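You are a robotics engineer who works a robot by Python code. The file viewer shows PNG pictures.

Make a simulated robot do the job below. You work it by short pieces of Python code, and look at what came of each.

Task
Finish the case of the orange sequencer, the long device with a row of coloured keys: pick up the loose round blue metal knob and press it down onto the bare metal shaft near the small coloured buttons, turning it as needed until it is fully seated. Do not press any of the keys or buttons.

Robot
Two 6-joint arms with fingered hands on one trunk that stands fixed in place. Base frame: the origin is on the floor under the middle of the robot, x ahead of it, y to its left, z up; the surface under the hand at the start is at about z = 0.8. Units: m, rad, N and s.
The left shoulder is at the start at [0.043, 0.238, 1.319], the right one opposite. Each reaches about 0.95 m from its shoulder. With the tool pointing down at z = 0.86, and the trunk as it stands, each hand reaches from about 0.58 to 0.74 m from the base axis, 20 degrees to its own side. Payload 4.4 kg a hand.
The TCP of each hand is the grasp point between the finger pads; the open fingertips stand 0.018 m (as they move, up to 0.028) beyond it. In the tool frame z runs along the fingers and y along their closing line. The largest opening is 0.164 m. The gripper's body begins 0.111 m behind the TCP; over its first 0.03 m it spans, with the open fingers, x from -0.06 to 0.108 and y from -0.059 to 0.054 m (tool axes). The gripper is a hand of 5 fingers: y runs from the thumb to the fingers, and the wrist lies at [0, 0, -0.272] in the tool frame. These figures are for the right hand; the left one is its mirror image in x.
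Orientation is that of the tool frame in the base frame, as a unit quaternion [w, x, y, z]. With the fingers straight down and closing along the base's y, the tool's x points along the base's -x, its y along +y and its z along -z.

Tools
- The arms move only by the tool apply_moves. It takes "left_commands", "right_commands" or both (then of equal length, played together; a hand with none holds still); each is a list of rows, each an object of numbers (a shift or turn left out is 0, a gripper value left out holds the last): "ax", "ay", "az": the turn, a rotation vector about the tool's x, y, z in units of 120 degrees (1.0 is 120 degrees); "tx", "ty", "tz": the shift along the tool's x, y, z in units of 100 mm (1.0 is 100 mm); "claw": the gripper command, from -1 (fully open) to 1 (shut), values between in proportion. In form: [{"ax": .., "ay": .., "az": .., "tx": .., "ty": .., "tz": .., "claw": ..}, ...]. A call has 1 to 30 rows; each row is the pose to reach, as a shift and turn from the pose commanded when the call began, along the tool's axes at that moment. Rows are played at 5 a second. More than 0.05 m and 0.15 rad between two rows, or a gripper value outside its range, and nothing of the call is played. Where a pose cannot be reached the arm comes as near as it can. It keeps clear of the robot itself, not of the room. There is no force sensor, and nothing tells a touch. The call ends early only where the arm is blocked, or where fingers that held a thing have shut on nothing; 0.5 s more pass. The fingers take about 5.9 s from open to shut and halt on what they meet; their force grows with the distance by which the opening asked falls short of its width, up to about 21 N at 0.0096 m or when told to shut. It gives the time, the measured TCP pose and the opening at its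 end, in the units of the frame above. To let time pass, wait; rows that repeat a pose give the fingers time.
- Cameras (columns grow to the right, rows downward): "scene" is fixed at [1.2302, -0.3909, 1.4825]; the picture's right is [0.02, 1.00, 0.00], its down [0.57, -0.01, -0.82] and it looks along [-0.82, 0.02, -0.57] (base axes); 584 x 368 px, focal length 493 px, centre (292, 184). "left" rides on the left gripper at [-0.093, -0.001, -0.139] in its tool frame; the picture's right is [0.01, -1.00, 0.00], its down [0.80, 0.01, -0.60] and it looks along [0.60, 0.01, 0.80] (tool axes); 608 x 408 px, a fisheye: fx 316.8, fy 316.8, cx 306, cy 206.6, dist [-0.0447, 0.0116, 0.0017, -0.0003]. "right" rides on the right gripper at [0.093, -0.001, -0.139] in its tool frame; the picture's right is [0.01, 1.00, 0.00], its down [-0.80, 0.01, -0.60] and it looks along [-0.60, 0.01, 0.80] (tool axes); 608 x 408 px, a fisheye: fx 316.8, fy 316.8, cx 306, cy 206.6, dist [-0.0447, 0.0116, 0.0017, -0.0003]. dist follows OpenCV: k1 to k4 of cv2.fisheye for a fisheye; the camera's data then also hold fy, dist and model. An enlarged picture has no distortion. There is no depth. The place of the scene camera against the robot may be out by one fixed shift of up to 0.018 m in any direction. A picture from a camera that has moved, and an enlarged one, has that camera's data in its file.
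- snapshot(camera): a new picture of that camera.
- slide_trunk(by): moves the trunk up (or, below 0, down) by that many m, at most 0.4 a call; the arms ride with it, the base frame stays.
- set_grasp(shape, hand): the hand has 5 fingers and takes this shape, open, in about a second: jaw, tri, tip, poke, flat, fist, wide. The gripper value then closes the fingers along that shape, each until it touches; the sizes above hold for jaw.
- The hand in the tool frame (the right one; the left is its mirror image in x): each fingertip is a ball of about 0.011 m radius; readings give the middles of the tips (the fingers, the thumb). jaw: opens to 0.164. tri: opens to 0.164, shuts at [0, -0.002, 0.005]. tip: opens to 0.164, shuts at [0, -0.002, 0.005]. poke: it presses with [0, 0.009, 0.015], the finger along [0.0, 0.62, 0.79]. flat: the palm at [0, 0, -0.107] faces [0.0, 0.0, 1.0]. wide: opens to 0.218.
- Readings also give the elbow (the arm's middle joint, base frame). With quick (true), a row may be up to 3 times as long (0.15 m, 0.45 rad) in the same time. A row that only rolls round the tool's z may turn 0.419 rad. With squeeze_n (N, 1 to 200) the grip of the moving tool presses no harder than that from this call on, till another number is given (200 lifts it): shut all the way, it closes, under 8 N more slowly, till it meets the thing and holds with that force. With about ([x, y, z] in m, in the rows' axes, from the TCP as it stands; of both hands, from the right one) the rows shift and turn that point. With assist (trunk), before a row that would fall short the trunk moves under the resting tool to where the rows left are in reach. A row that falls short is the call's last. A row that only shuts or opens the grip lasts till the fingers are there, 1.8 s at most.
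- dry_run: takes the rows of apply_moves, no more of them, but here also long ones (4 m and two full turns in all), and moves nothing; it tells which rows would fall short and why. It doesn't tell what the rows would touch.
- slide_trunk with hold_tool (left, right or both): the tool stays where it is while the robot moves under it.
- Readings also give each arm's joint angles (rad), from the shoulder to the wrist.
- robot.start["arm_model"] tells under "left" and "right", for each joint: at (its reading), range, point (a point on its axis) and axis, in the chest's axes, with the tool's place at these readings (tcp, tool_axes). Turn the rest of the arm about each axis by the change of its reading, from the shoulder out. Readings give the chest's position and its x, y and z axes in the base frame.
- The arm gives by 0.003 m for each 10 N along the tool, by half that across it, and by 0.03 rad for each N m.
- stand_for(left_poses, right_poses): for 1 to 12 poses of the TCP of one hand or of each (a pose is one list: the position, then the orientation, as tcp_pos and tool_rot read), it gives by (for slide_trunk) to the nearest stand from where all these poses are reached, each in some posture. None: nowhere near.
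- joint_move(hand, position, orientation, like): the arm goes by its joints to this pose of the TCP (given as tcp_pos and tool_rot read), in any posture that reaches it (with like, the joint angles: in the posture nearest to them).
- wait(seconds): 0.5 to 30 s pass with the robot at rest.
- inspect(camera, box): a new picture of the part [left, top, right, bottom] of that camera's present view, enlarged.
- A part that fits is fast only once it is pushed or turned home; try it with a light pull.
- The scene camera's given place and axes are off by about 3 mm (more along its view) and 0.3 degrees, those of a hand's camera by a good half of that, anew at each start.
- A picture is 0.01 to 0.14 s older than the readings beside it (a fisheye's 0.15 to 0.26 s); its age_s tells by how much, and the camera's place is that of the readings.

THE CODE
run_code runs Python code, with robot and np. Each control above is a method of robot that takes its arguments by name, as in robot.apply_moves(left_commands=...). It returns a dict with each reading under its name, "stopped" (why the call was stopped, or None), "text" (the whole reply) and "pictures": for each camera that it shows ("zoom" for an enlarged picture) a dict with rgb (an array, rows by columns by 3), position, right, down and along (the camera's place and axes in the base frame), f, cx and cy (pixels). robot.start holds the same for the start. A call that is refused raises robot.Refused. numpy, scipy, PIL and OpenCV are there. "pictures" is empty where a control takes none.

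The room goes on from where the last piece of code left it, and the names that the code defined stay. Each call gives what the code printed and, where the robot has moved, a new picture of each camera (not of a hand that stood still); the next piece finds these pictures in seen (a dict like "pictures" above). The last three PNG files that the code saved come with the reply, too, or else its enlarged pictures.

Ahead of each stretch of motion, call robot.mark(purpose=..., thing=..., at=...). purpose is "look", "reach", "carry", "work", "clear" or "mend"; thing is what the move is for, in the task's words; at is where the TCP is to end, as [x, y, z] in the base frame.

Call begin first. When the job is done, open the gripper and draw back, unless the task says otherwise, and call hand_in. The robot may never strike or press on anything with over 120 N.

Request:
begin()

```text
The code runs in /workdir/runs/start0.
time: 0.0
left_tcp_pos: [0.6613, -0.0093, 0.9662]
left_tool_rot: [-0.001, -0.001, 1.0, 0.001]
left_finger_gap: 0.1639
left_shape: jaw
left_fingertips: [[-0.0432, 0.0924, 0.0067], [-0.015, 0.0928, 0.0057], [0.014, 0.0929, 0.0062], [0.0429, 0.0931, 0.0059], [0.0001, -0.0971, 0.0038]]
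left_joint angles: [1.229, -0.112, 0.0, 0.67, 0.145, -1.796, 1.997]
left_elbow: [0.3555, 0.1293, 1.1989]
right_tcp_pos: [0.2268, -0.8701, 1.0702]
right_tool_rot: [-0.002, 0.001, 1.0, 0.002]
right_finger_gap: 0.1639
right_shape: jaw
right_fingertips: [[0.0433, 0.093, 0.0065], [0.0139, 0.0932, 0.0075], [-0.0144, 0.0936, 0.0064], [-0.0424, 0.0923, 0.0064], [0.0, -0.0956, 0.0037]]
right_joint angles: [-0.274, 1.74, 0.0, 0.757, -1.251, 1.508, 0.689]
right_elbow: [0.035, -0.595, 1.3586]
trunk travel left (down, up): [-0.557, 0.185]
chest position: [0.0091, -0.007, 1.3036]
chest axes: [[0.9999, 0.0003, -0.0144], [-0.0002, 1.0, 0.0054], [0.0144, -0.0054, 0.9999]]
at 0 s; pictures: scene, right, left
```

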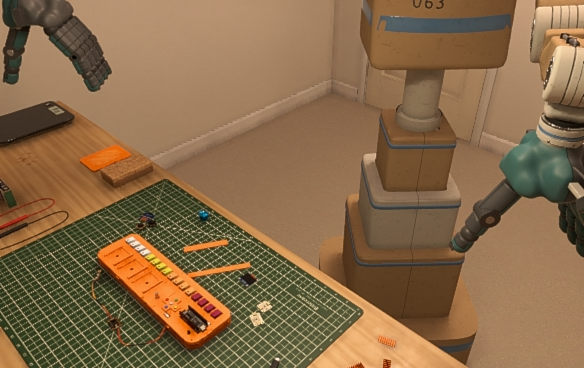

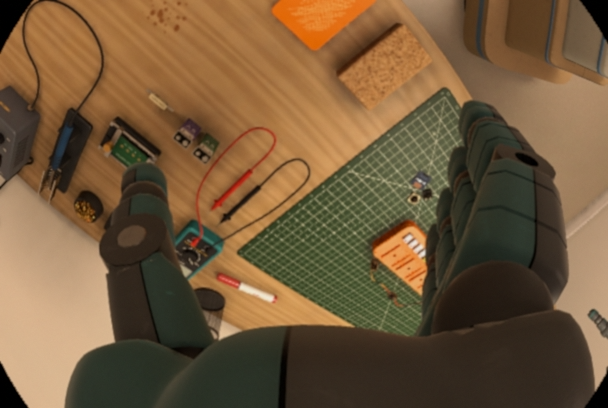

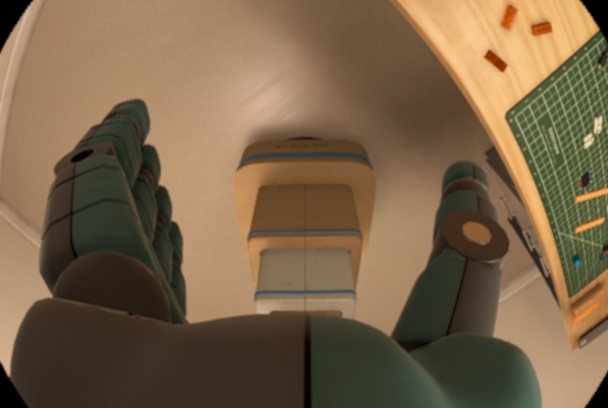

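```python
from PIL import Image
import cv2, json
print(robot.start.keys())
for k,v in robot.start['pictures'].items():
    print(k,{a:b for a,b in v.items() if a!='rgb'})
print(robot.start['arm_model'])
def save(p,name,scale=1):
    im=Image.fromarray(np.asarray(p['rgb']).astype(np.uint8))
    if scale!=1: im=im.resize((int(im.width*scale),int(im.height*scale)),Image.LANCZOS)
    im.save(name)
r1=robot.inspect(camera='scene',box=[80,190,280,360]); save(r1['pictures']['zoom'],'a.png')
print({a:b for a,b in r1['pictures']['zoom'].items() if a!='rgb'}, r1['pictures']['zoom']['rgb'].shape)
r2=robot.inspect(camera='scene',box=[170,195,240,240]); save(r2['pictures']['zoom'],'b.png')
r3=robot.inspect(camera='scene',box=[140,275,240,345]); save(r3['pictures']['zoom'],'c.png')
```

```text
dict_keys(['stopped', 'text', 'time', 'left_tcp_pos', 'left_tool_rot', 'left_finger_gap', 'left_shape', 'left_fingertips', 'left_joint angles', 'left_elbow', 'right_tcp_pos', 'right_tool_rot', 'right_finger_gap', 'right_shape', 'right_fingertips', 'right_joint angles', 'right_elbow', 'trunk travel left (down, up)', 'chest position', 'chest axes', 'pictures', 'arm_model'])
scene {'position': array([ 1.2302, -0.3909,  1.4825]), 'right': array([0.0233, 0.9997, 0.    ]), 'down': array([ 0.5688, -0.0132, -0.8224]), 'along': array([-0.8222,  0.0191, -0.5689]), 'f': 492.6, 'cx': 292.0, 'cy': 184.0, 'age_s': 0.122}
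right {'position': array([ 0.1325, -0.8707,  1.2102]), 'right': array([-0.0116,  0.9999,  0.0028]), 'down': array([0.8023, 0.0076, 0.5968]), 'along': array([ 0.5968,  0.0091, -0.8024]), 'f': 316.8, 'cx': 306.0, 'cy': 206.6, 'fy': 316.8, 'dist': array([-0.0447,  0.0116,  0.0017, -0.0003]), 'model': 'fisheye', 'age_s': 0.221}
left {'position': array([ 0.754 , -0.0102,  1.1061]), 'right': array([-0.0107, -0.9999, -0.0026]), 'down': array([-0.7998,  0.007 ,  0.6003]), 'along': array([-0.6002,  0.0085, -0.7998]), 'f': 316.8, 'cx': 306.0, 'cy': 206.6, 'fy': 316.8, 'dist': array([-0.0447,  0.0116,  0.0017, -0.0003]), 'model': 'fisheye', 'age_s': 0.193}
{'left': {'at': [1.22941, -0.1117, 0.0, 0.67003, 0.14556, -1.79629, 1.99753], 'range': [[-1.15192, 2.96706], [-0.40143, 2.56563], [0.0, 0.0], [0.03491, 2.51327], [-2.86234, 2.86234], [-2.00713, 2.00713], [-3.00197, 3.00197]], 'point': [[0.013, 0.1775, 0.0001], [0.0329, 0.2453, 0.0134], [0.1248, 0.2142, -0.0296], [0.3492, 0.133, -0.102], [0.4501, 0.0922, -0.1061], [0.6462, 0.0033, -0.052], [0.6472, 0.0028, -0.107]], 'axis': [[0.0015, -0.9569, -0.2904], [0.3299, -0.2736, 0.9035], [0.0, 0.0, 0.0], [-0.3763, -0.9159, -0.14], [-0.8835, 0.4002, -0.2436], [-0.4128, -0.9108, 0.0007], [-0.0184, 0.0091, 0.9998]], 'slides': [False, False, False, False, False, False, False], 'tcp': [0.6512, 0.0009, -0.324], 'tool_axes': [[-0.9998, -0.0012, -0.0184], [-0.0011, 1.0, -0.0091], [0.0184, -0.0091, -0.9998]]}, 'right': {'at': [-0.27437, 1.74009, 0.0, 0.7573, -1.2514, 1.50884, 0.68906], 'range': [[-1.15192, 2.96706], [-0.40143, 2.56563], [0.0, 0.0], [0.03491, 2.51327], [-2.86234, 2.86234], [-2.00713, 2.00713], [-3.00197, 3.00197]], 'point': [[0.0129, -0.1634, 0.002], [0.0072, -0.2351, 0.0031], [0.0033, -0.3394, 0.022], [0.024, -0.5853, 0.0583], [0.0681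, -0.6848, 0.0631], [0.2092, -0.8558, 0.0532], [0.2102, -0.8563, -0.0017]], 'axis': [[-0.0017, -0.9537, 0.3007], [-0.964, 0.0815, 0.2531], [0.0, 0.0, 0.0], [0.2634, 0.1626, 0.9509], [0.6359, -0.7705, -0.0444], [0.7715, 0.6362, 0.0077], [0.0171, -0.0086, -0.9998]], 'slides': [False, False, False, False, False, False, False], 'tcp': [0.2139, -0.8582, -0.2187], 'tool_axes': [[-0.9999, -0.0006, -0.0171], [-0.0005, 1.0, -0.0087], [0.0171, -0.0086, -0.9998]]}}
{'position': array([ 1.2302, -0.3909,  1.4825]), 'right': array([0.0233, 0.9997, 0.    ]), 'down': array([ 0.5688, -0.0132, -0.8224]), 'along': array([-0.8222,  0.0191, -0.5689]), 'f': 1066.3, 'cx': 534.4, 'cy': -13.0, 'age_s': 0.122} (368, 584, 3)
at 0 s; pictures: a.png, b.png, c.png
```

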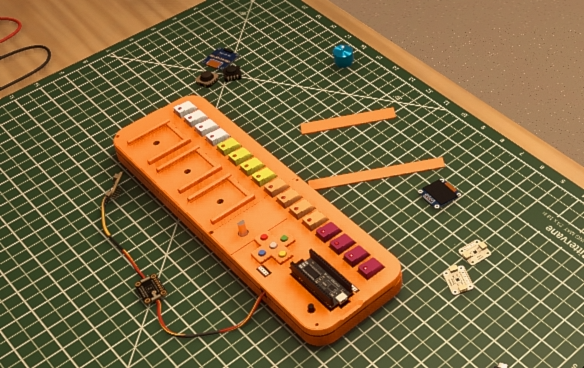

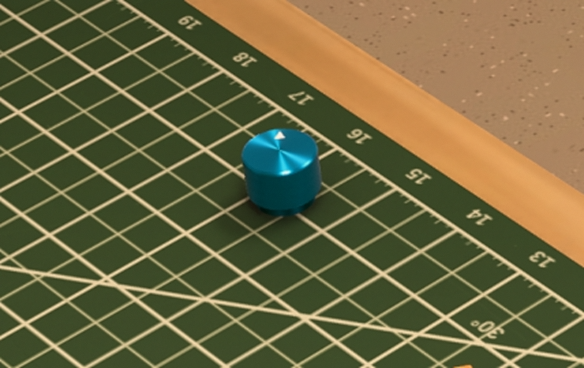

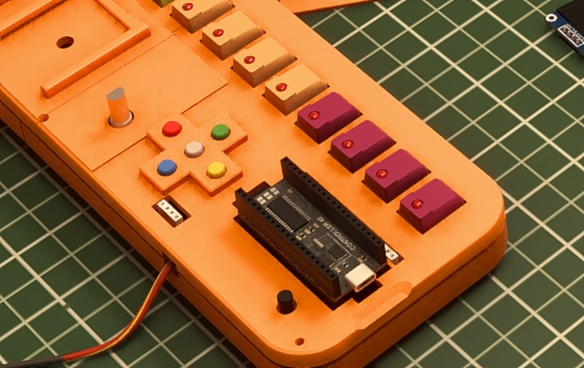

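```python
Z={}
def zoom(cam,box,name,scale=1):
    r=robot.inspect(camera=cam,box=list(box)); p=r['pictures']['zoom']; save(p,name+'.png',scale); Z[name]=p
    print(name,{a:b for a,b in p.items() if a!='rgb'},p['rgb'].shape)
    return p
zoom('scene',[146,285,178,305],'s_shaft',2)
zoom('scene',[188,205,220,225],'s_knob',2)
zoom('left',[550,240,608,280],'l_knob',2)
```

```text
s_shaft {'position': array([ 1.2302, -0.3909,  1.4825]), 'right': array([0.0233, 0.9997, 0.    ]), 'down': array([ 0.5688, -0.0132, -0.8224]), 'along': array([-0.8222,  0.0191, -0.5689]), 'f': 7881.5, 'cx': 2372.0, 'cy': -1592.0, 'age_s': 0.122} (368, 584, 3)
s_knob {'position': array([ 1.2302, -0.3909,  1.4825]), 'right': array([0.0233, 0.9997, 0.    ]), 'down': array([ 0.5688, -0.0132, -0.8224]), 'along': array([-0.8222,  0.0191, -0.5689]), 'f': 7881.5, 'cx': 1700.0, 'cy': -312.0, 'age_s': 0.122} (368, 584, 3)
l_knob {'position': array([ 0.754 , -0.0102,  1.1061]), 'right': array([-0.0107, -0.9999, -0.0026]), 'down': array([-0.7998,  0.007 ,  0.6003]), 'along': array([-0.6002,  0.0085, -0.7998]), 'f': 1109.1, 'cx': -1122.0, 'cy': 16.9, 'age_s': 0.193} (608, 608, 3)
at 0 s; pictures: s_shaft.png, s_knob.png, l_knob.png
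```

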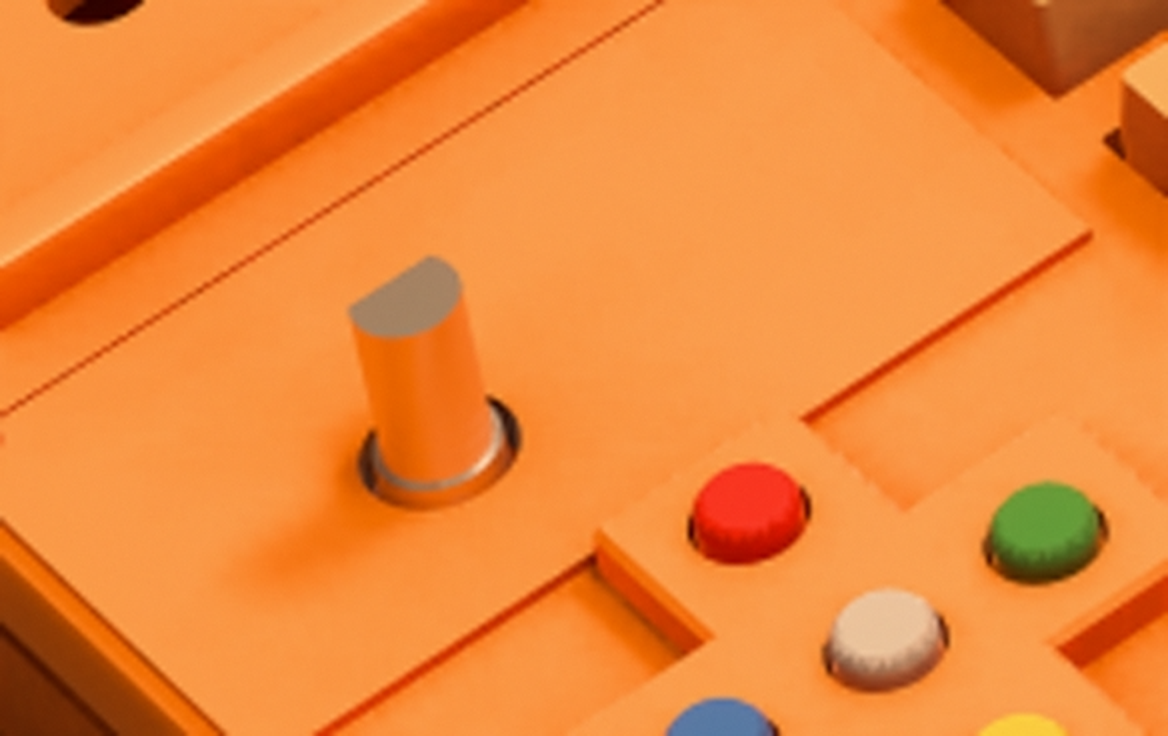

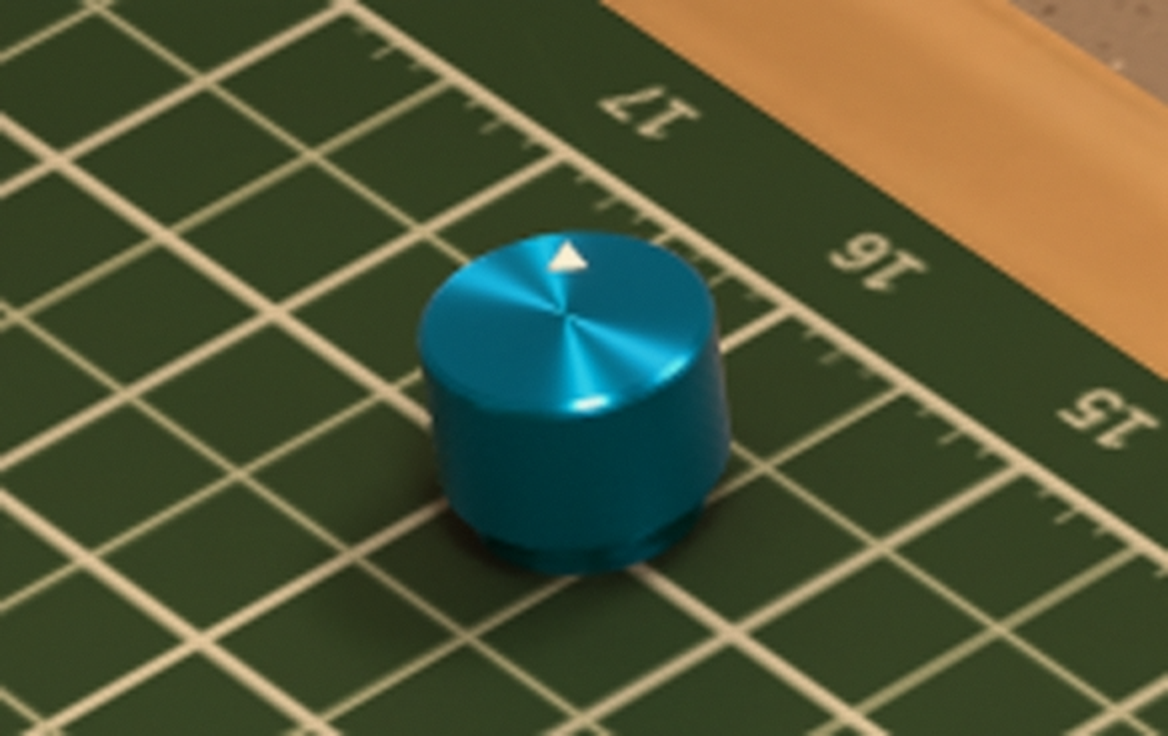

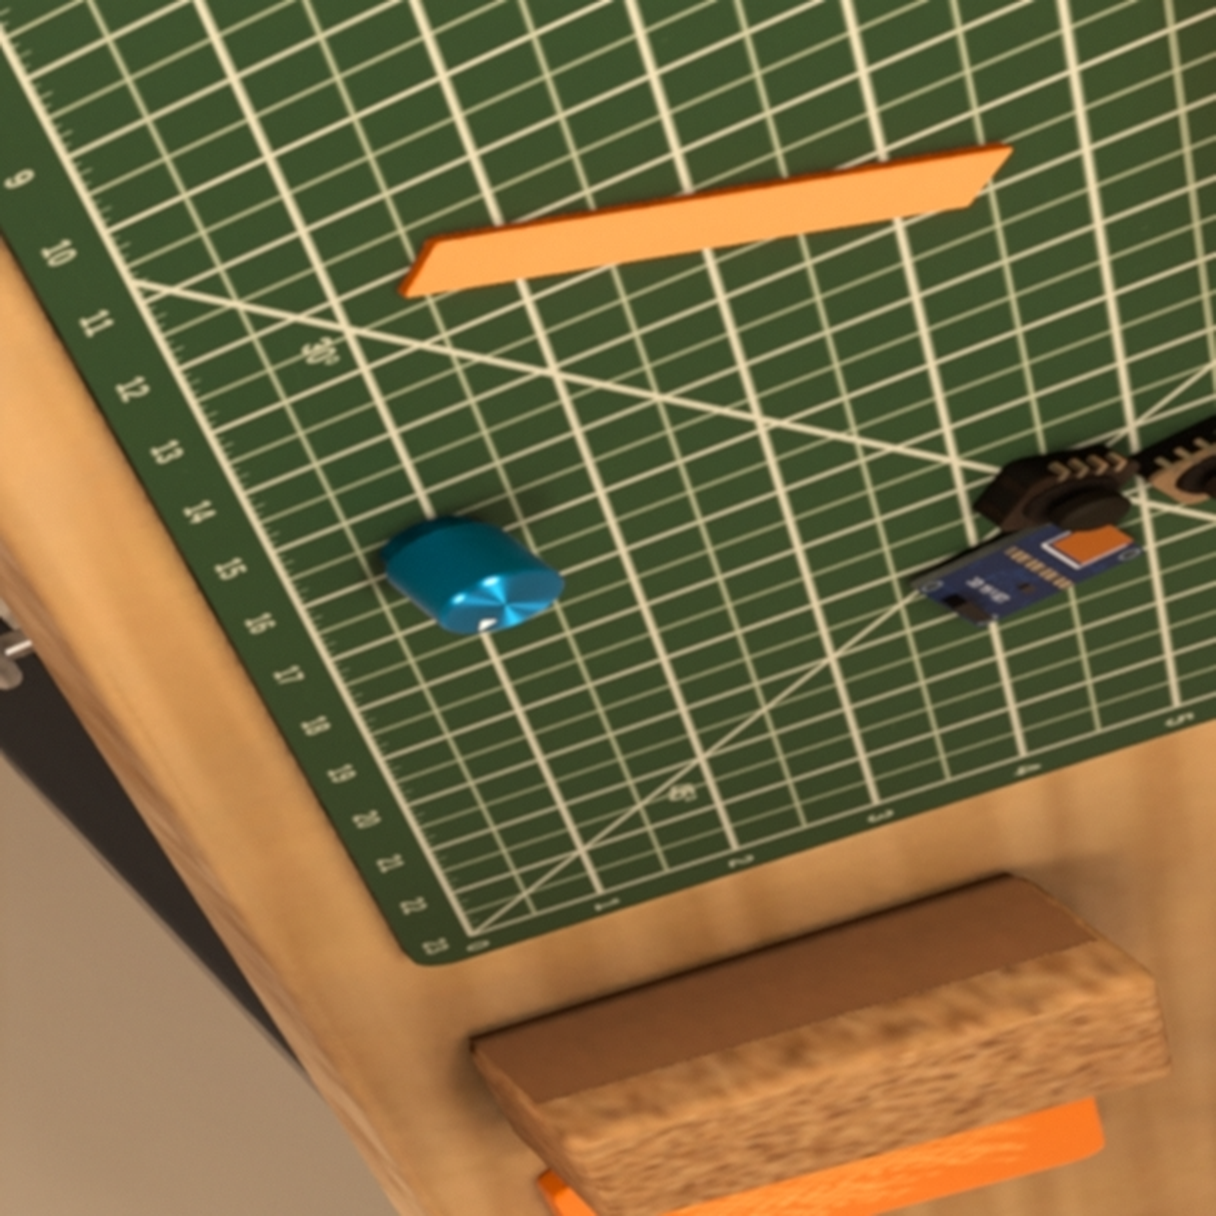

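```python
def ray(p,u,v):
    if p.get('model')=='fisheye':
        K=np.array([[p['f'],0,p['cx']],[0,p['fy'],p['cy']],[0,0,1]])
        x,y=cv2.fisheye.undistortPoints(np.array([[[u,v]]],float),K,np.array(p['dist']))[0,0]
    else:
        x=(u-p['cx'])/p['f']; y=(v-p['cy'])/p['f']
    d=p['right']*x+p['down']*y+p['along']; return np.array(p['position']),d/np.linalg.norm(d)
def hit(p,u,v,z):
    o,d=ray(p,u,v); return o+d*(z-o[2])/d[2]
def tri(rs):
    A=np.zeros((3,3));b=np.zeros(3)
    for o,d in rs:
        M=np.eye(3)-np.outer(d,d);A+=M;b+=M@o
    x=np.linalg.solve(A,b)
    return x,[np.linalg.norm(np.cross(x-o,d)) for o,d in rs]
def proj(p,X):
    d=np.array(X)-p['position']; x=d@p['right'];y=d@p['down'];z=d@p['along']
    if p.get('model')=='fisheye':
        r=np.hypot(x,y);th=np.arctan2(r,z);k=p['dist'];t=th*(1+k[0]*th**2+k[1]*th**4+k[2]*th**6+k[3]*th**8)
        return np.array([p['cx']+p['f']*t*x/r,p['cy']+p['f']*t*y/r]).T
    return np.array([p['cx']+p['f']*x/z,p['cy']+p['f']*y/z]).T
print(tri([ray(Z['s_knob'],566/2,316/2),ray(Z['l_knob'],502/2,601/2)]))
for z in (0.83,0.84,0.85): print(hit(Z['s_shaft'],405/2,293/2,z))
zoom('right',[330,70,470,210],'r_a',2)
zoom('right',[220,170,440,340],'r_b',2)
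zoom('left',[495,30,608,240],'l_a',2)
```

```text
(array([ 0.382459  , -0.5640547 ,  0.81628136]), [np.float64(0.004082977958685767), np.float64(0.004082977958686054)])
[ 0.61870992 -0.61613317  0.83      ]
[ 0.62808142 -0.61268132  0.84      ]
[ 0.63745291 -0.60922947  0.85      ]
r_a {'position': array([ 0.1325, -0.8707,  1.2102]), 'right': array([-0.0116,  0.9999,  0.0028]), 'down': array([0.8023, 0.0076, 0.5968]), 'along': array([ 0.5968,  0.0091, -0.8024]), 'f': 1098.4, 'cx': -83.6, 'cy': 585.0, 'age_s': 0.221} (608, 608, 3)
r_b {'position': array([ 0.1325, -0.8707,  1.2102]), 'right': array([-0.0116,  0.9999,  0.0028]), 'down': array([0.8023, 0.0076, 0.5968]), 'along': array([ 0.5968,  0.0091, -0.8024]), 'f': 768.0, 'cx': 230.7, 'cy': 164.0, 'age_s': 0.221} (608, 608, 3)
l_a {'position': array([ 0.754 , -0.0102,  1.1061]), 'right': array([-0.0107, -0.9999, -0.0026]), 'down': array([-0.7998,  0.007 ,  0.6003]), 'along': array([-0.6002,  0.0085, -0.7998]), 'f': 263.0, 'cx': 43.9, 'cy': 563.7, 'age_s': 0.193} (608, 608, 3)
at 0 s; pictures: r_a.png, r_b.png, l_a.png
```

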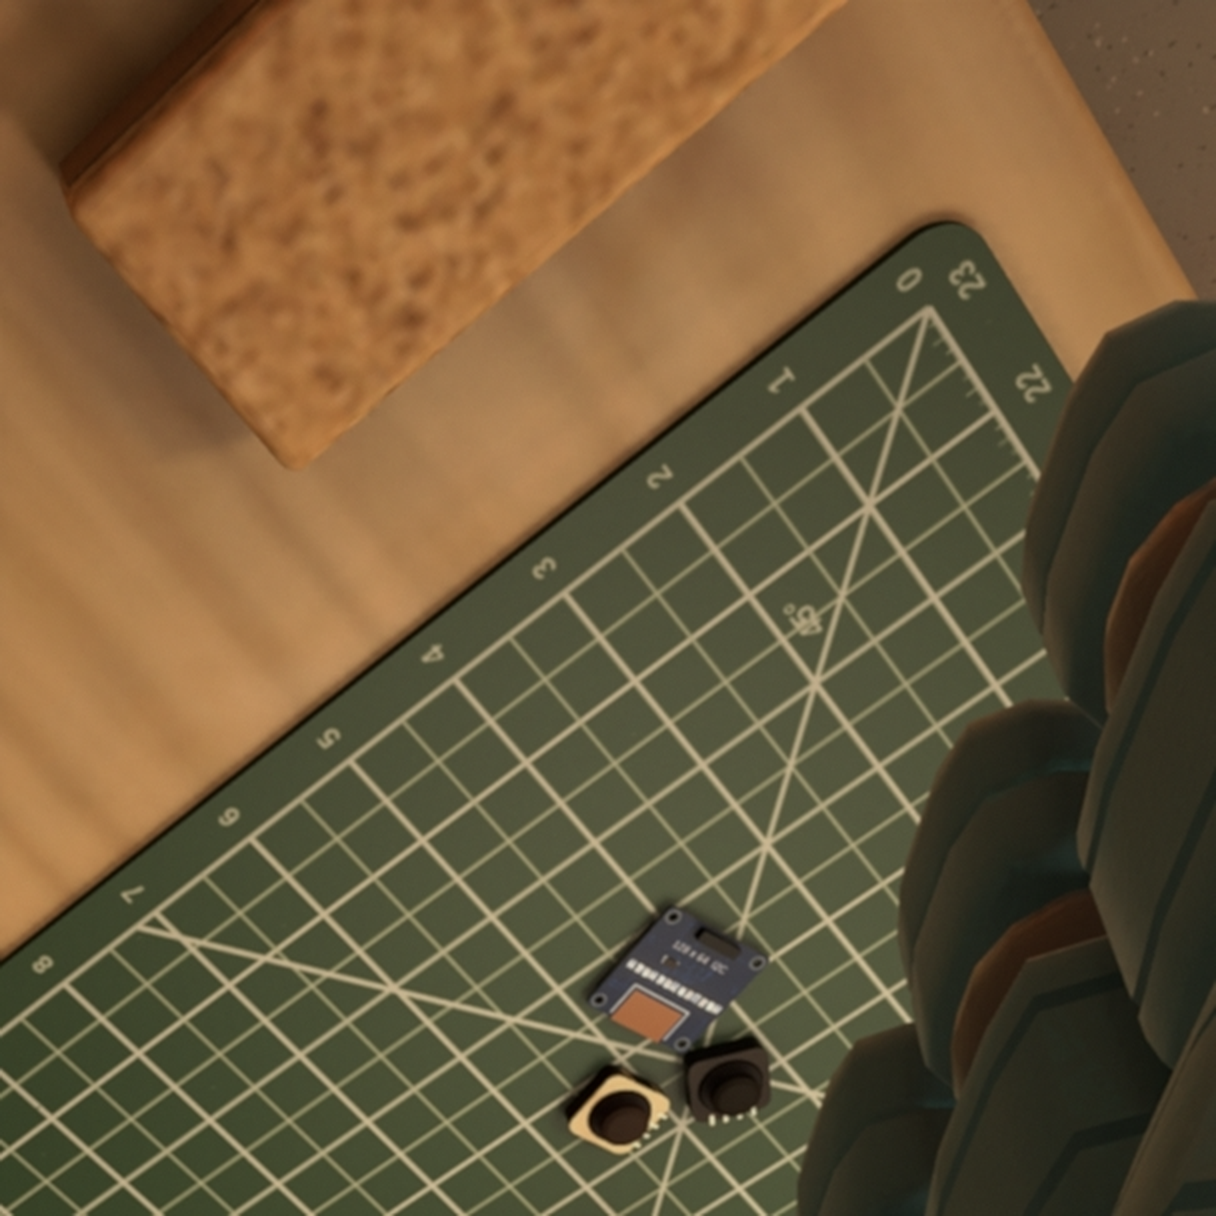

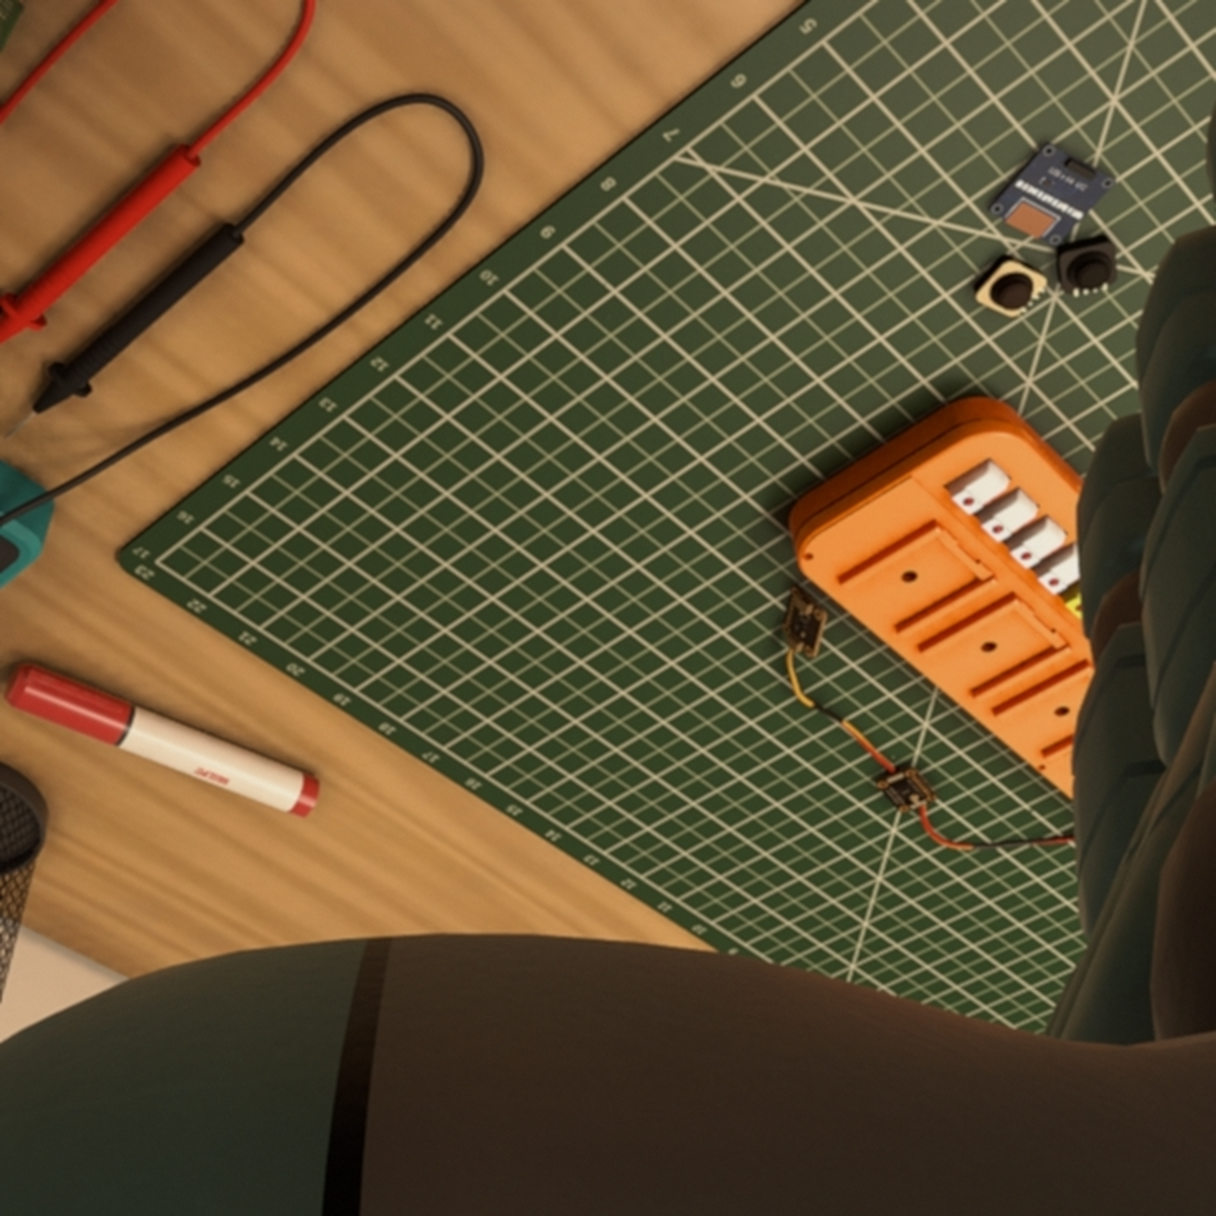

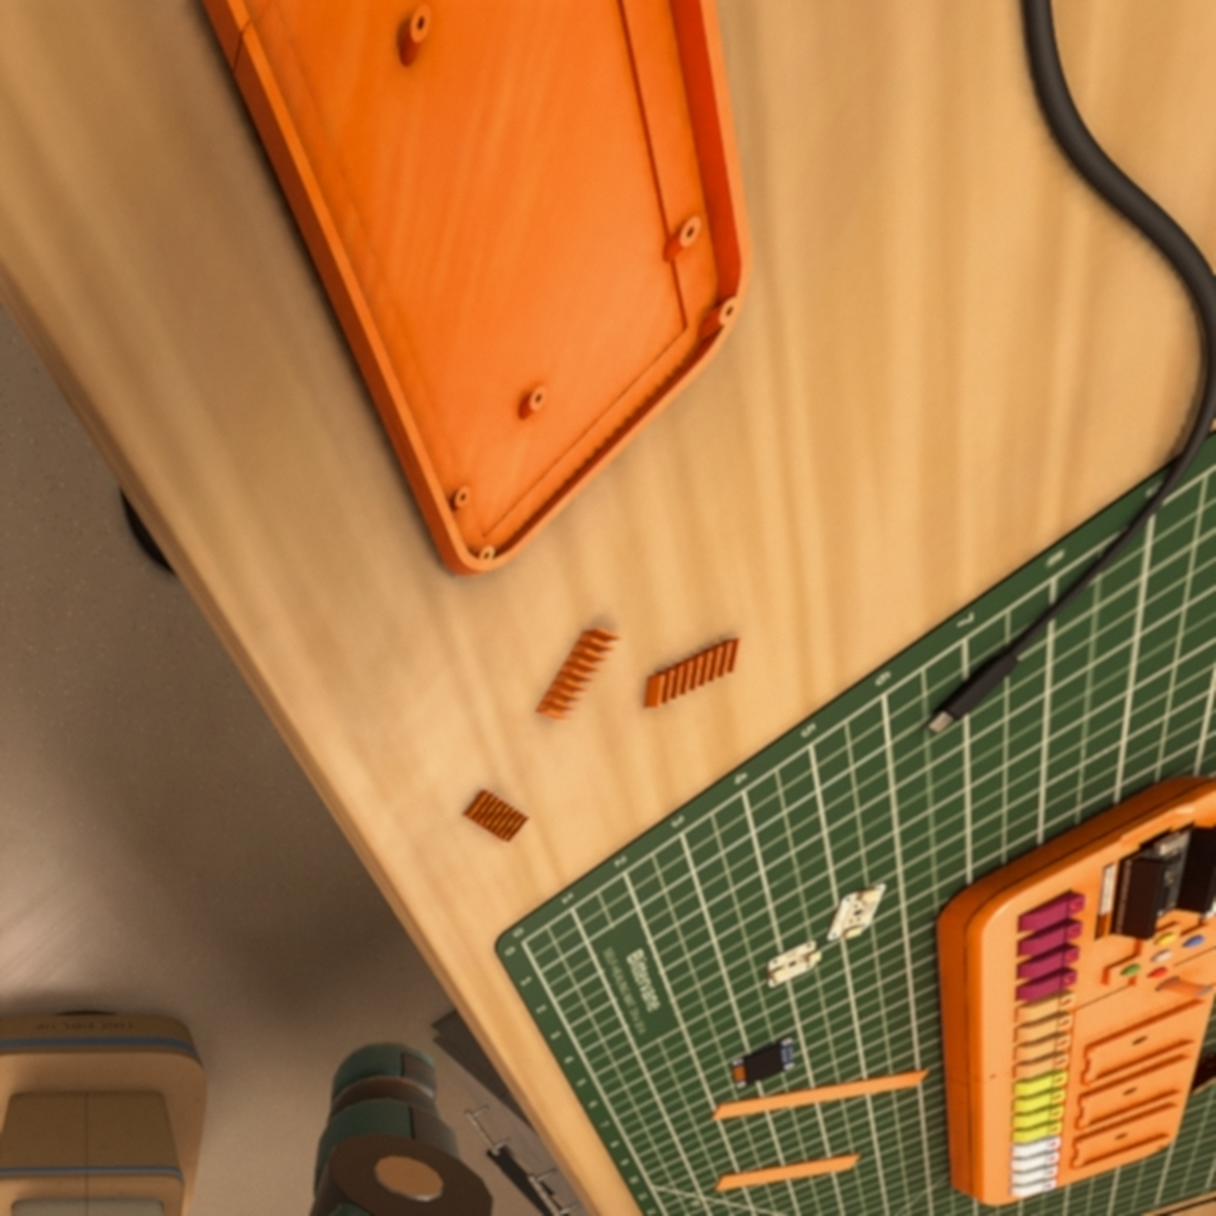

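```python
from scipy.optimize import least_squares
from scipy.spatial.transform import Rotation as Rot
obs=[('r_a',23,0,929,308),('r_a',23,1,802,407),('r_a',23,2,681,502),('r_a',23,4,456,679),('r_a',23,6,253,838),('r_a',23,8,66,985),('r_a',22,1,870,505),('r_a',21,2,816,684),('r_a',20,3,768,845),
('r_b',23,17,157,562),('r_b',23,10,505,291),
('l_knob',23,0,472,935),('l_knob',23,2,738,849),('l_knob',23,5,1177,708),('l_a',0,0,522,943),('l_a',0,5,809,747),('l_a',0,7,965,641)]
def matpt(m,a,b):
    x,y,z,th,s=m
    ea=np.array([np.cos(th),np.sin(th),0]); eb=np.array([-np.sin(th),np.cos(th),0])
    return np.array([x,y,z])+s*(np.multiply.outer(a,ea)+np.multiply.outer(b,eb))
f=lambda m: np.concatenate([(proj(Z[n],matpt(m,a,b))-np.array([u,v])/2)/Z[n]['f']*1000 for n,a,b,u,v in obs])
print(hit(Z['l_a'],522/2,943/2,.8),hit(Z['r_a'],929/2,308/2,.8),hit(Z['r_b'],157/2,562/2,.8))
s=least_squares(f,[0.6,-0.25,0.8,-2.3,0.0254]);print(s.x,np.round(s.fun,1)); M0=s.x
zoom('scene',[100,170,290,290],'s_a',2)
zoom('scene',[180,248,370,368],'s_b',2)
zoom('scene',[0,248,190,368],'s_c',2)
```

```text
[ 0.65463285 -0.25793174  0.8       ] [ 0.24194604 -0.67056266  0.8       ] [ 0.54805082 -0.97894781  0.8       ]
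[ 0.6550822  -0.25704555  0.80156713 -2.35506131  0.02546431] [-0.8 -0.3 -0.9  0.3 -0.8  0.3 -0.3  0.  -0.4  0.5  0.4  0.  -0.6 -0.2
 -0.1 -0.8  0.  -0.8  2.2  1.7  1.   0.7 -0.7  1.6 -1.4  1.9 -0.4  1.3
  1.1  0.1  1.5 -1.  -1.8 -0.3]
s_a {'position': array([ 1.2302, -0.3909,  1.4825]), 'right': array([0.0233, 0.9997, 0.    ]), 'down': array([ 0.5688, -0.0132, -0.8224]), 'along': array([-0.8222,  0.0191, -0.5689]), 'f': 1510.6, 'cx': 589.5, 'cy': 42.9, 'age_s': 0.122} (368, 584, 3)
s_b {'position': array([ 1.2302, -0.3909,  1.4825]), 'right': array([0.0233, 0.9997, 0.    ]), 'down': array([ 0.5688, -0.0132, -0.8224]), 'along': array([-0.8222,  0.0191, -0.5689]), 'f': 1510.6, 'cx': 344.1, 'cy': -196.3, 'age_s': 0.122} (368, 584, 3)
s_c {'position': array([ 1.2302, -0.3909,  1.4825]), 'right': array([0.0233, 0.9997, 0.    ]), 'down': array([ 0.5688, -0.0132, -0.8224]), 'along': array([-0.8222,  0.0191, -0.5689]), 'f': 1510.6, 'cx': 895.5, 'cy': -196.3, 'age_s': 0.122} (368, 584, 3)
at 0 s; pictures: s_a.png, s_b.png, s_c.png
```

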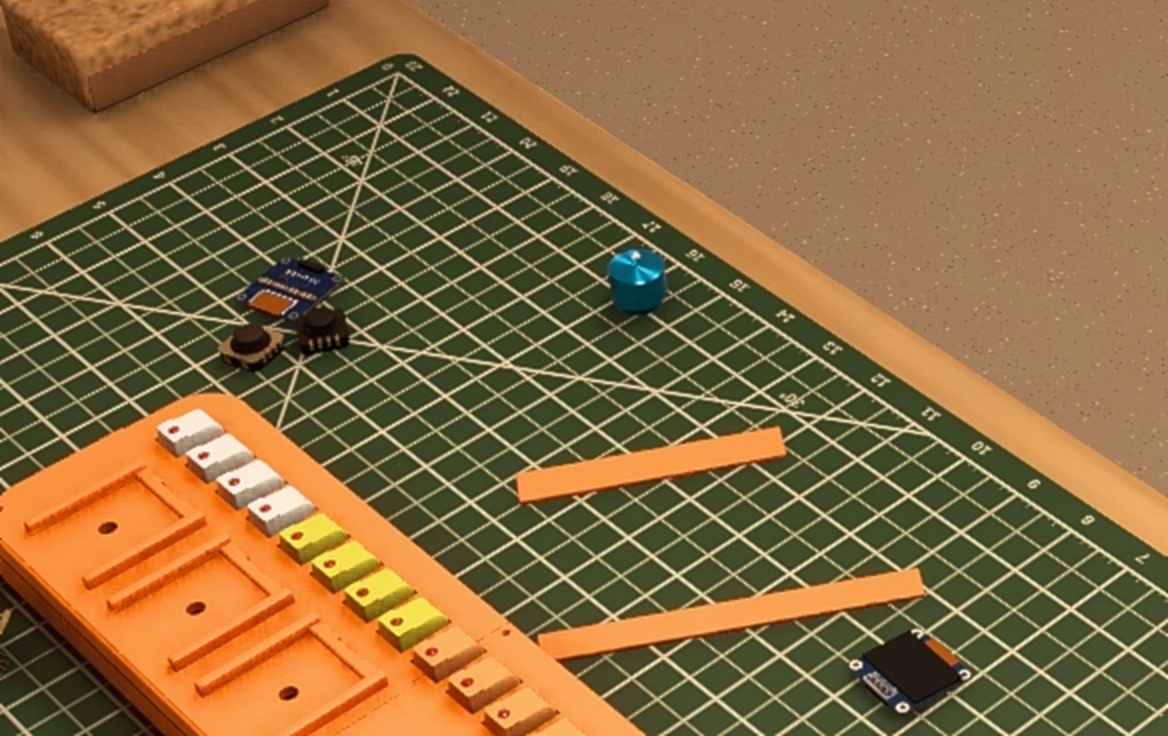

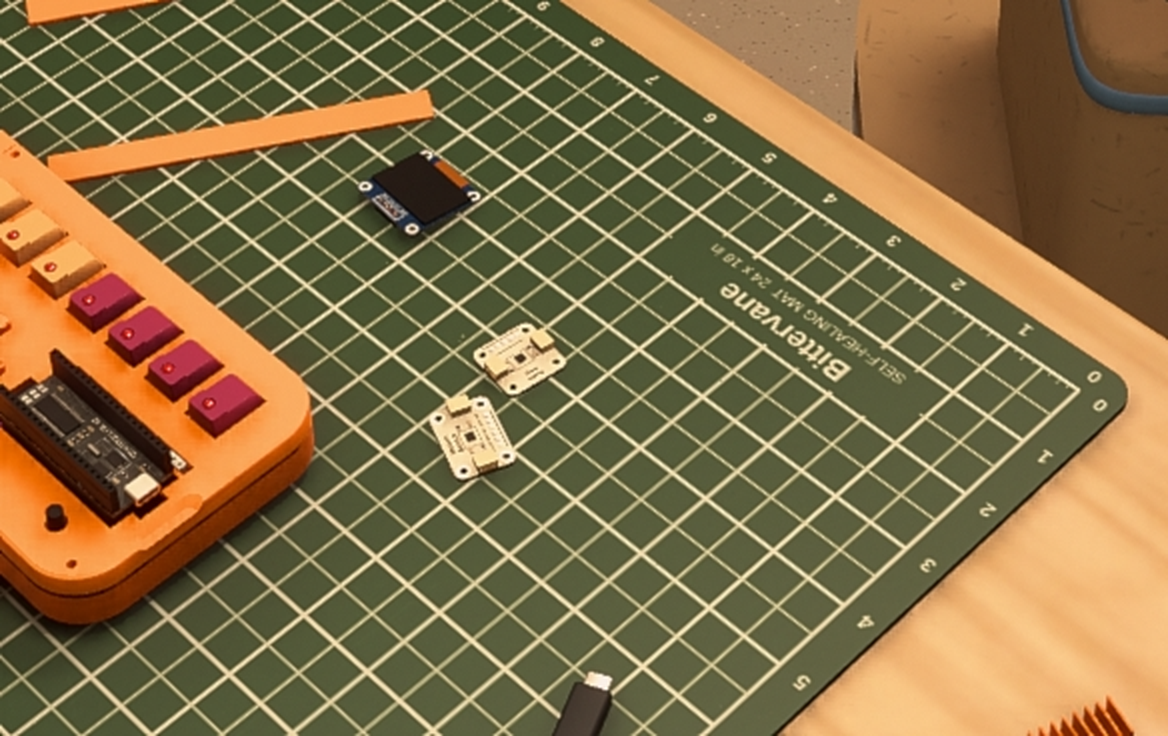

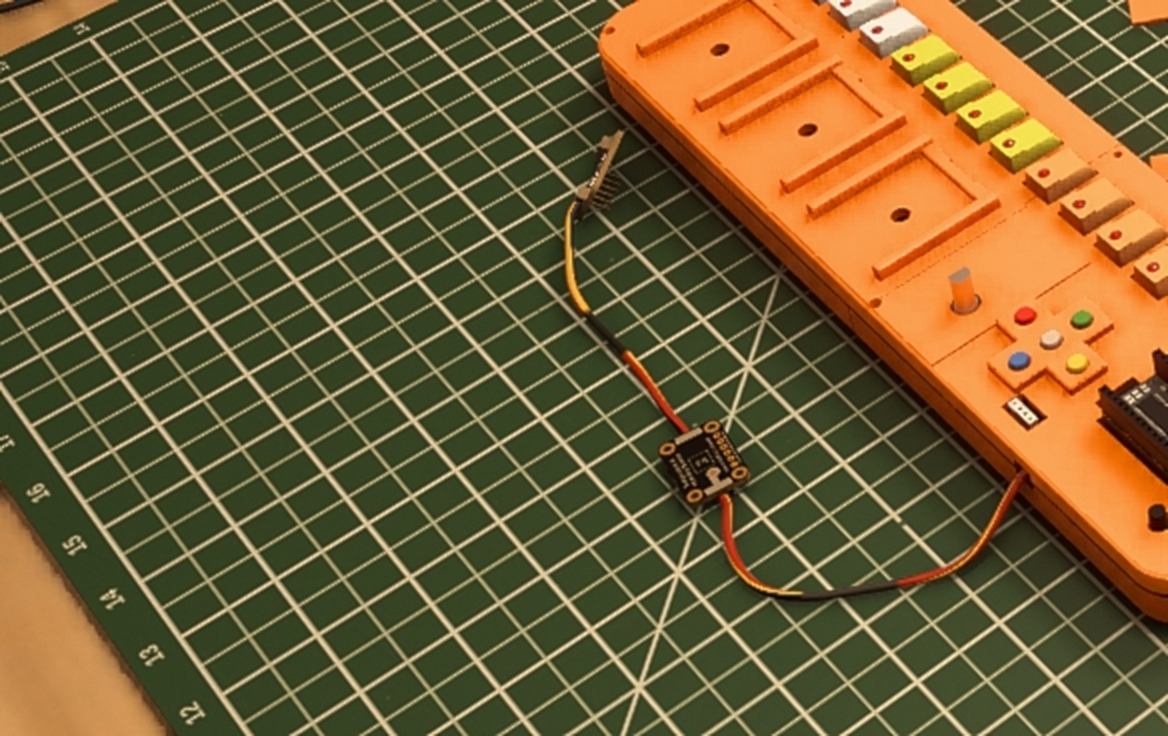

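```python
f=lambda m: np.concatenate([(proj(Z[n],matpt(list(m)+[0.0254],a,b))-np.array([u,v])/2)/Z[n]['f']*1000 for n,a,b,u,v in obs])
s=least_squares(f,M0[:4]); M=np.array(list(s.x)+[0.0254]); print(M)
def adj(p,d):
    q=dict(p); R=Rot.from_rotvec(d[3:6]).as_matrix()
    B=np.array([p['right'],p['down'],p['along']]).T; U,_,Vt=np.linalg.svd(B); B=R@U@Vt
    q['position']=np.array(p['position'])+d[:3]; q['right'],q['down'],q['along']=B.T
    return q
def crossings(p,half=0.36,search=0.14,thr=0.8):
    g=np.asarray(p['rgb']).astype(np.float32); g=g[...,0]*0.5+g[...,1]*.3+g[...,2]*.2
    H,W=g.shape; st=0.0125
    t=np.arange(-half,half+1e-6,st); t2=np.arange(-half-search,half+search+1e-6,st)
    t=t-t.mean(); t2=t2-t2.mean()
    l=np.exp(-(t/0.045)**2); T=np.maximum(l[None,:],l[:,None]).astype(np.float32)
    out=[]
    for a in range(1,23):
        for b in range(1,17):
            X=matpt(M,a,b)
            if (X-p['position'])@p['along']<0.02: continue
            c=proj(p,X)
            if not(5<c[0]<W-5 and 5<c[1]<H-5): continue
            A,B=np.meshgrid(a+t2,b+t2); uv=proj(p,matpt(M,A.ravel(),B.ravel())).astype(np.float32)-0.5
            if uv.min()<0 or uv[:,0].max()>W-1 or uv[:,1].max()>H-1: continue
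            pt=cv2.remap(g,uv[:,0].reshape(A.shape),uv[:,1].reshape(A.shape),cv2.INTER_CUBIC)
            r=cv2.matchTemplate(pt,T,cv2.TM_CCOEFF_NORMED); j,i=np.unravel_index(r.argmax(),r.shape)
            if r[j,i]<thr or i in(0,r.shape[1]-1) or j in(0,r.shape[0]-1): continue
            di=0.5*(r[j,i-1]-r[j,i+1])/(r[j,i-1]-2*r[j,i]+r[j,i+1]); dj=0.5*(r[j-1,i]-r[j+1,i])/(r[j-1,i]-2*r[j,i]+r[j+1,i])
            m=(r.shape[0]-1)/2
            out.append((X,proj(p,matpt(M,a+(i+di-m)*st,b+(j+dj-m)*st))))
    return out
def gridfit(ps,d0=np.zeros(6),it=3,verbose=True):
    d=np.array(d0,float)
    for k in range(it):
        C=[(p,crossings(adj(p,d),search=0.2 if k==0 else 0.1)) for p in ps]
        C=[(p,np.array([x for x,_ in c]),np.array([u for _,u in c])) for p,c in C if c]
        fn=lambda d: np.concatenate([(proj(adj(p,d),X)-U).ravel() for p,X,U in C])
        s=least_squares(fn,d,loss='soft_l1',f_scale=0.3,x_scale=1e-3); d=s.x
    if verbose: print('n',[len(X) for _,X,_ in C],'rms',np.sqrt(np.mean(s.fun**2)).round(3),'d mm/mrad',(d*1000).round(2))
    return d
so=[('s_a',23,0,398,73),('s_b',0,0,1077,390),('s_b',0,5,778,663),('s_c',15,17,106,527)]
s=least_squares(lambda d: np.concatenate([proj(adj(Z[n],d),matpt(M,a,b))-np.array([u,v])/2 for n,a,b,u,v in so]+[d[3:]*50]),np.zeros(6)); print(s.x,s.fun)
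dS=gridfit([Z['s_a'],Z['s_b'],Z['s_c']],s.x)
dR=gridfit([Z['r_a'],Z['r_b']])
zoom('left',[565,90,608,200],'l_b',2)
dL=gridfit([Z['l_a'],Z['l_knob'],Z['l_b']])
print(tri([ray(adj(Z['s_knob'],dS),566/2,316/2),ray(adj(Z['l_knob'],dL),502/2,601/2)]))
```

```text
[ 0.6550799  -0.25815826  0.80115563 -2.35589886  0.0254    ]
[ 0.00854212  0.00872079 -0.00224639  0.00015369 -0.00012884  0.00216852] [ 0.1799247  -0.02666183 -0.32301697 -0.05492173  0.2686024   0.02843052
 -0.09663135  0.04110187  0.00768453 -0.00644207  0.10842588]
n [57, 52, 66] rms 0.153 d mm/mrad [ 7.67  9.34 -4.69 -0.86  1.1   2.43]
n [21, 126] rms 0.071 d mm/mrad [ 0.85  0.74 -2.16 -0.71 -1.76  3.28]
l_b {'position': array([ 0.754 , -0.0102,  1.1061]), 'right': array([-0.0107, -0.9999, -0.0026]), 'down': array([-0.7998,  0.007 ,  0.6003]), 'along': array([-0.6002,  0.0085, -0.7998]), 'f': 995.5, 'cx': -1073.6, 'cy': 635.8, 'age_s': 0.193} (608, 608, 3)
n [74, 33, 29] rms 0.151 d mm/mrad [-0.47 -1.23 -1.28 -1.12 -0.1  -1.18]
(array([ 0.38912445, -0.5570241 ,  0.81689429]), [np.float64(0.00029025684294850106), np.float64(0.00029025684294866515)])
at 0 s; pictures: l_b.png
```

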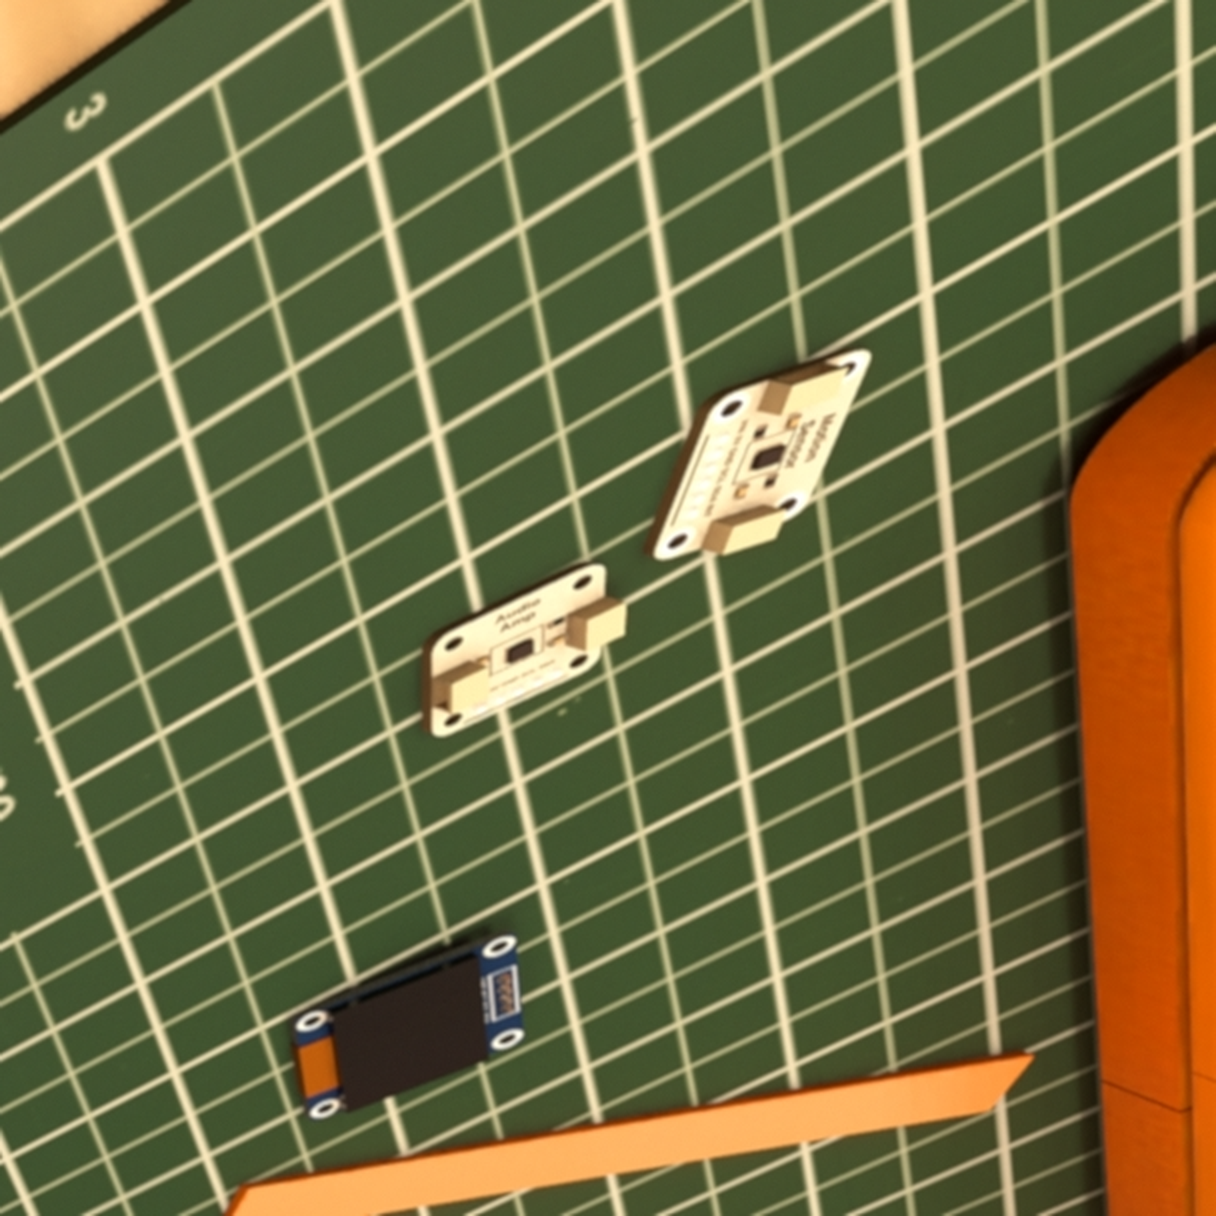

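```python
L0=robot.start['pictures']['left']
print(proj(L0,[0.635,-0.605,0.84]))
for box in ([600,80,660,130],[560,30,608,190],[590,30,608,150]):
    try:
        p=zoom('left',box,'l_shaft%d'%box[0],2); print(proj(p,[0.635,-0.605,0.84]))
    except Exception as e: print(e)
```

```text
[650.72000635 166.89591814]
660 is not a number from 0 to 608
l_shaft560 {'position': array([ 0.754 , -0.0102,  1.1061]), 'right': array([-0.0107, -0.9999, -0.0026]), 'down': array([-0.7998,  0.007 ,  0.6003]), 'along': array([-0.6002,  0.0085, -0.7998]), 'f': 293.2, 'cx': -20.9, 'cy': 628.5, 'age_s': 0.193} (608, 608, 3)
[605.73816772 556.32521279]
l_shaft590 {'position': array([ 0.754 , -0.0102,  1.1061]), 'right': array([-0.0107, -0.9999, -0.0026]), 'down': array([-0.7998,  0.007 ,  0.6003]), 'along': array([-0.6002,  0.0085, -0.7998]), 'f': 324.1, 'cx': -87.2, 'cy': 694.8, 'age_s': 0.193} (608, 608, 3)
[605.47882046 615.01879763]
at 0 s; pictures: l_shaft560.png, l_shaft590.png
```

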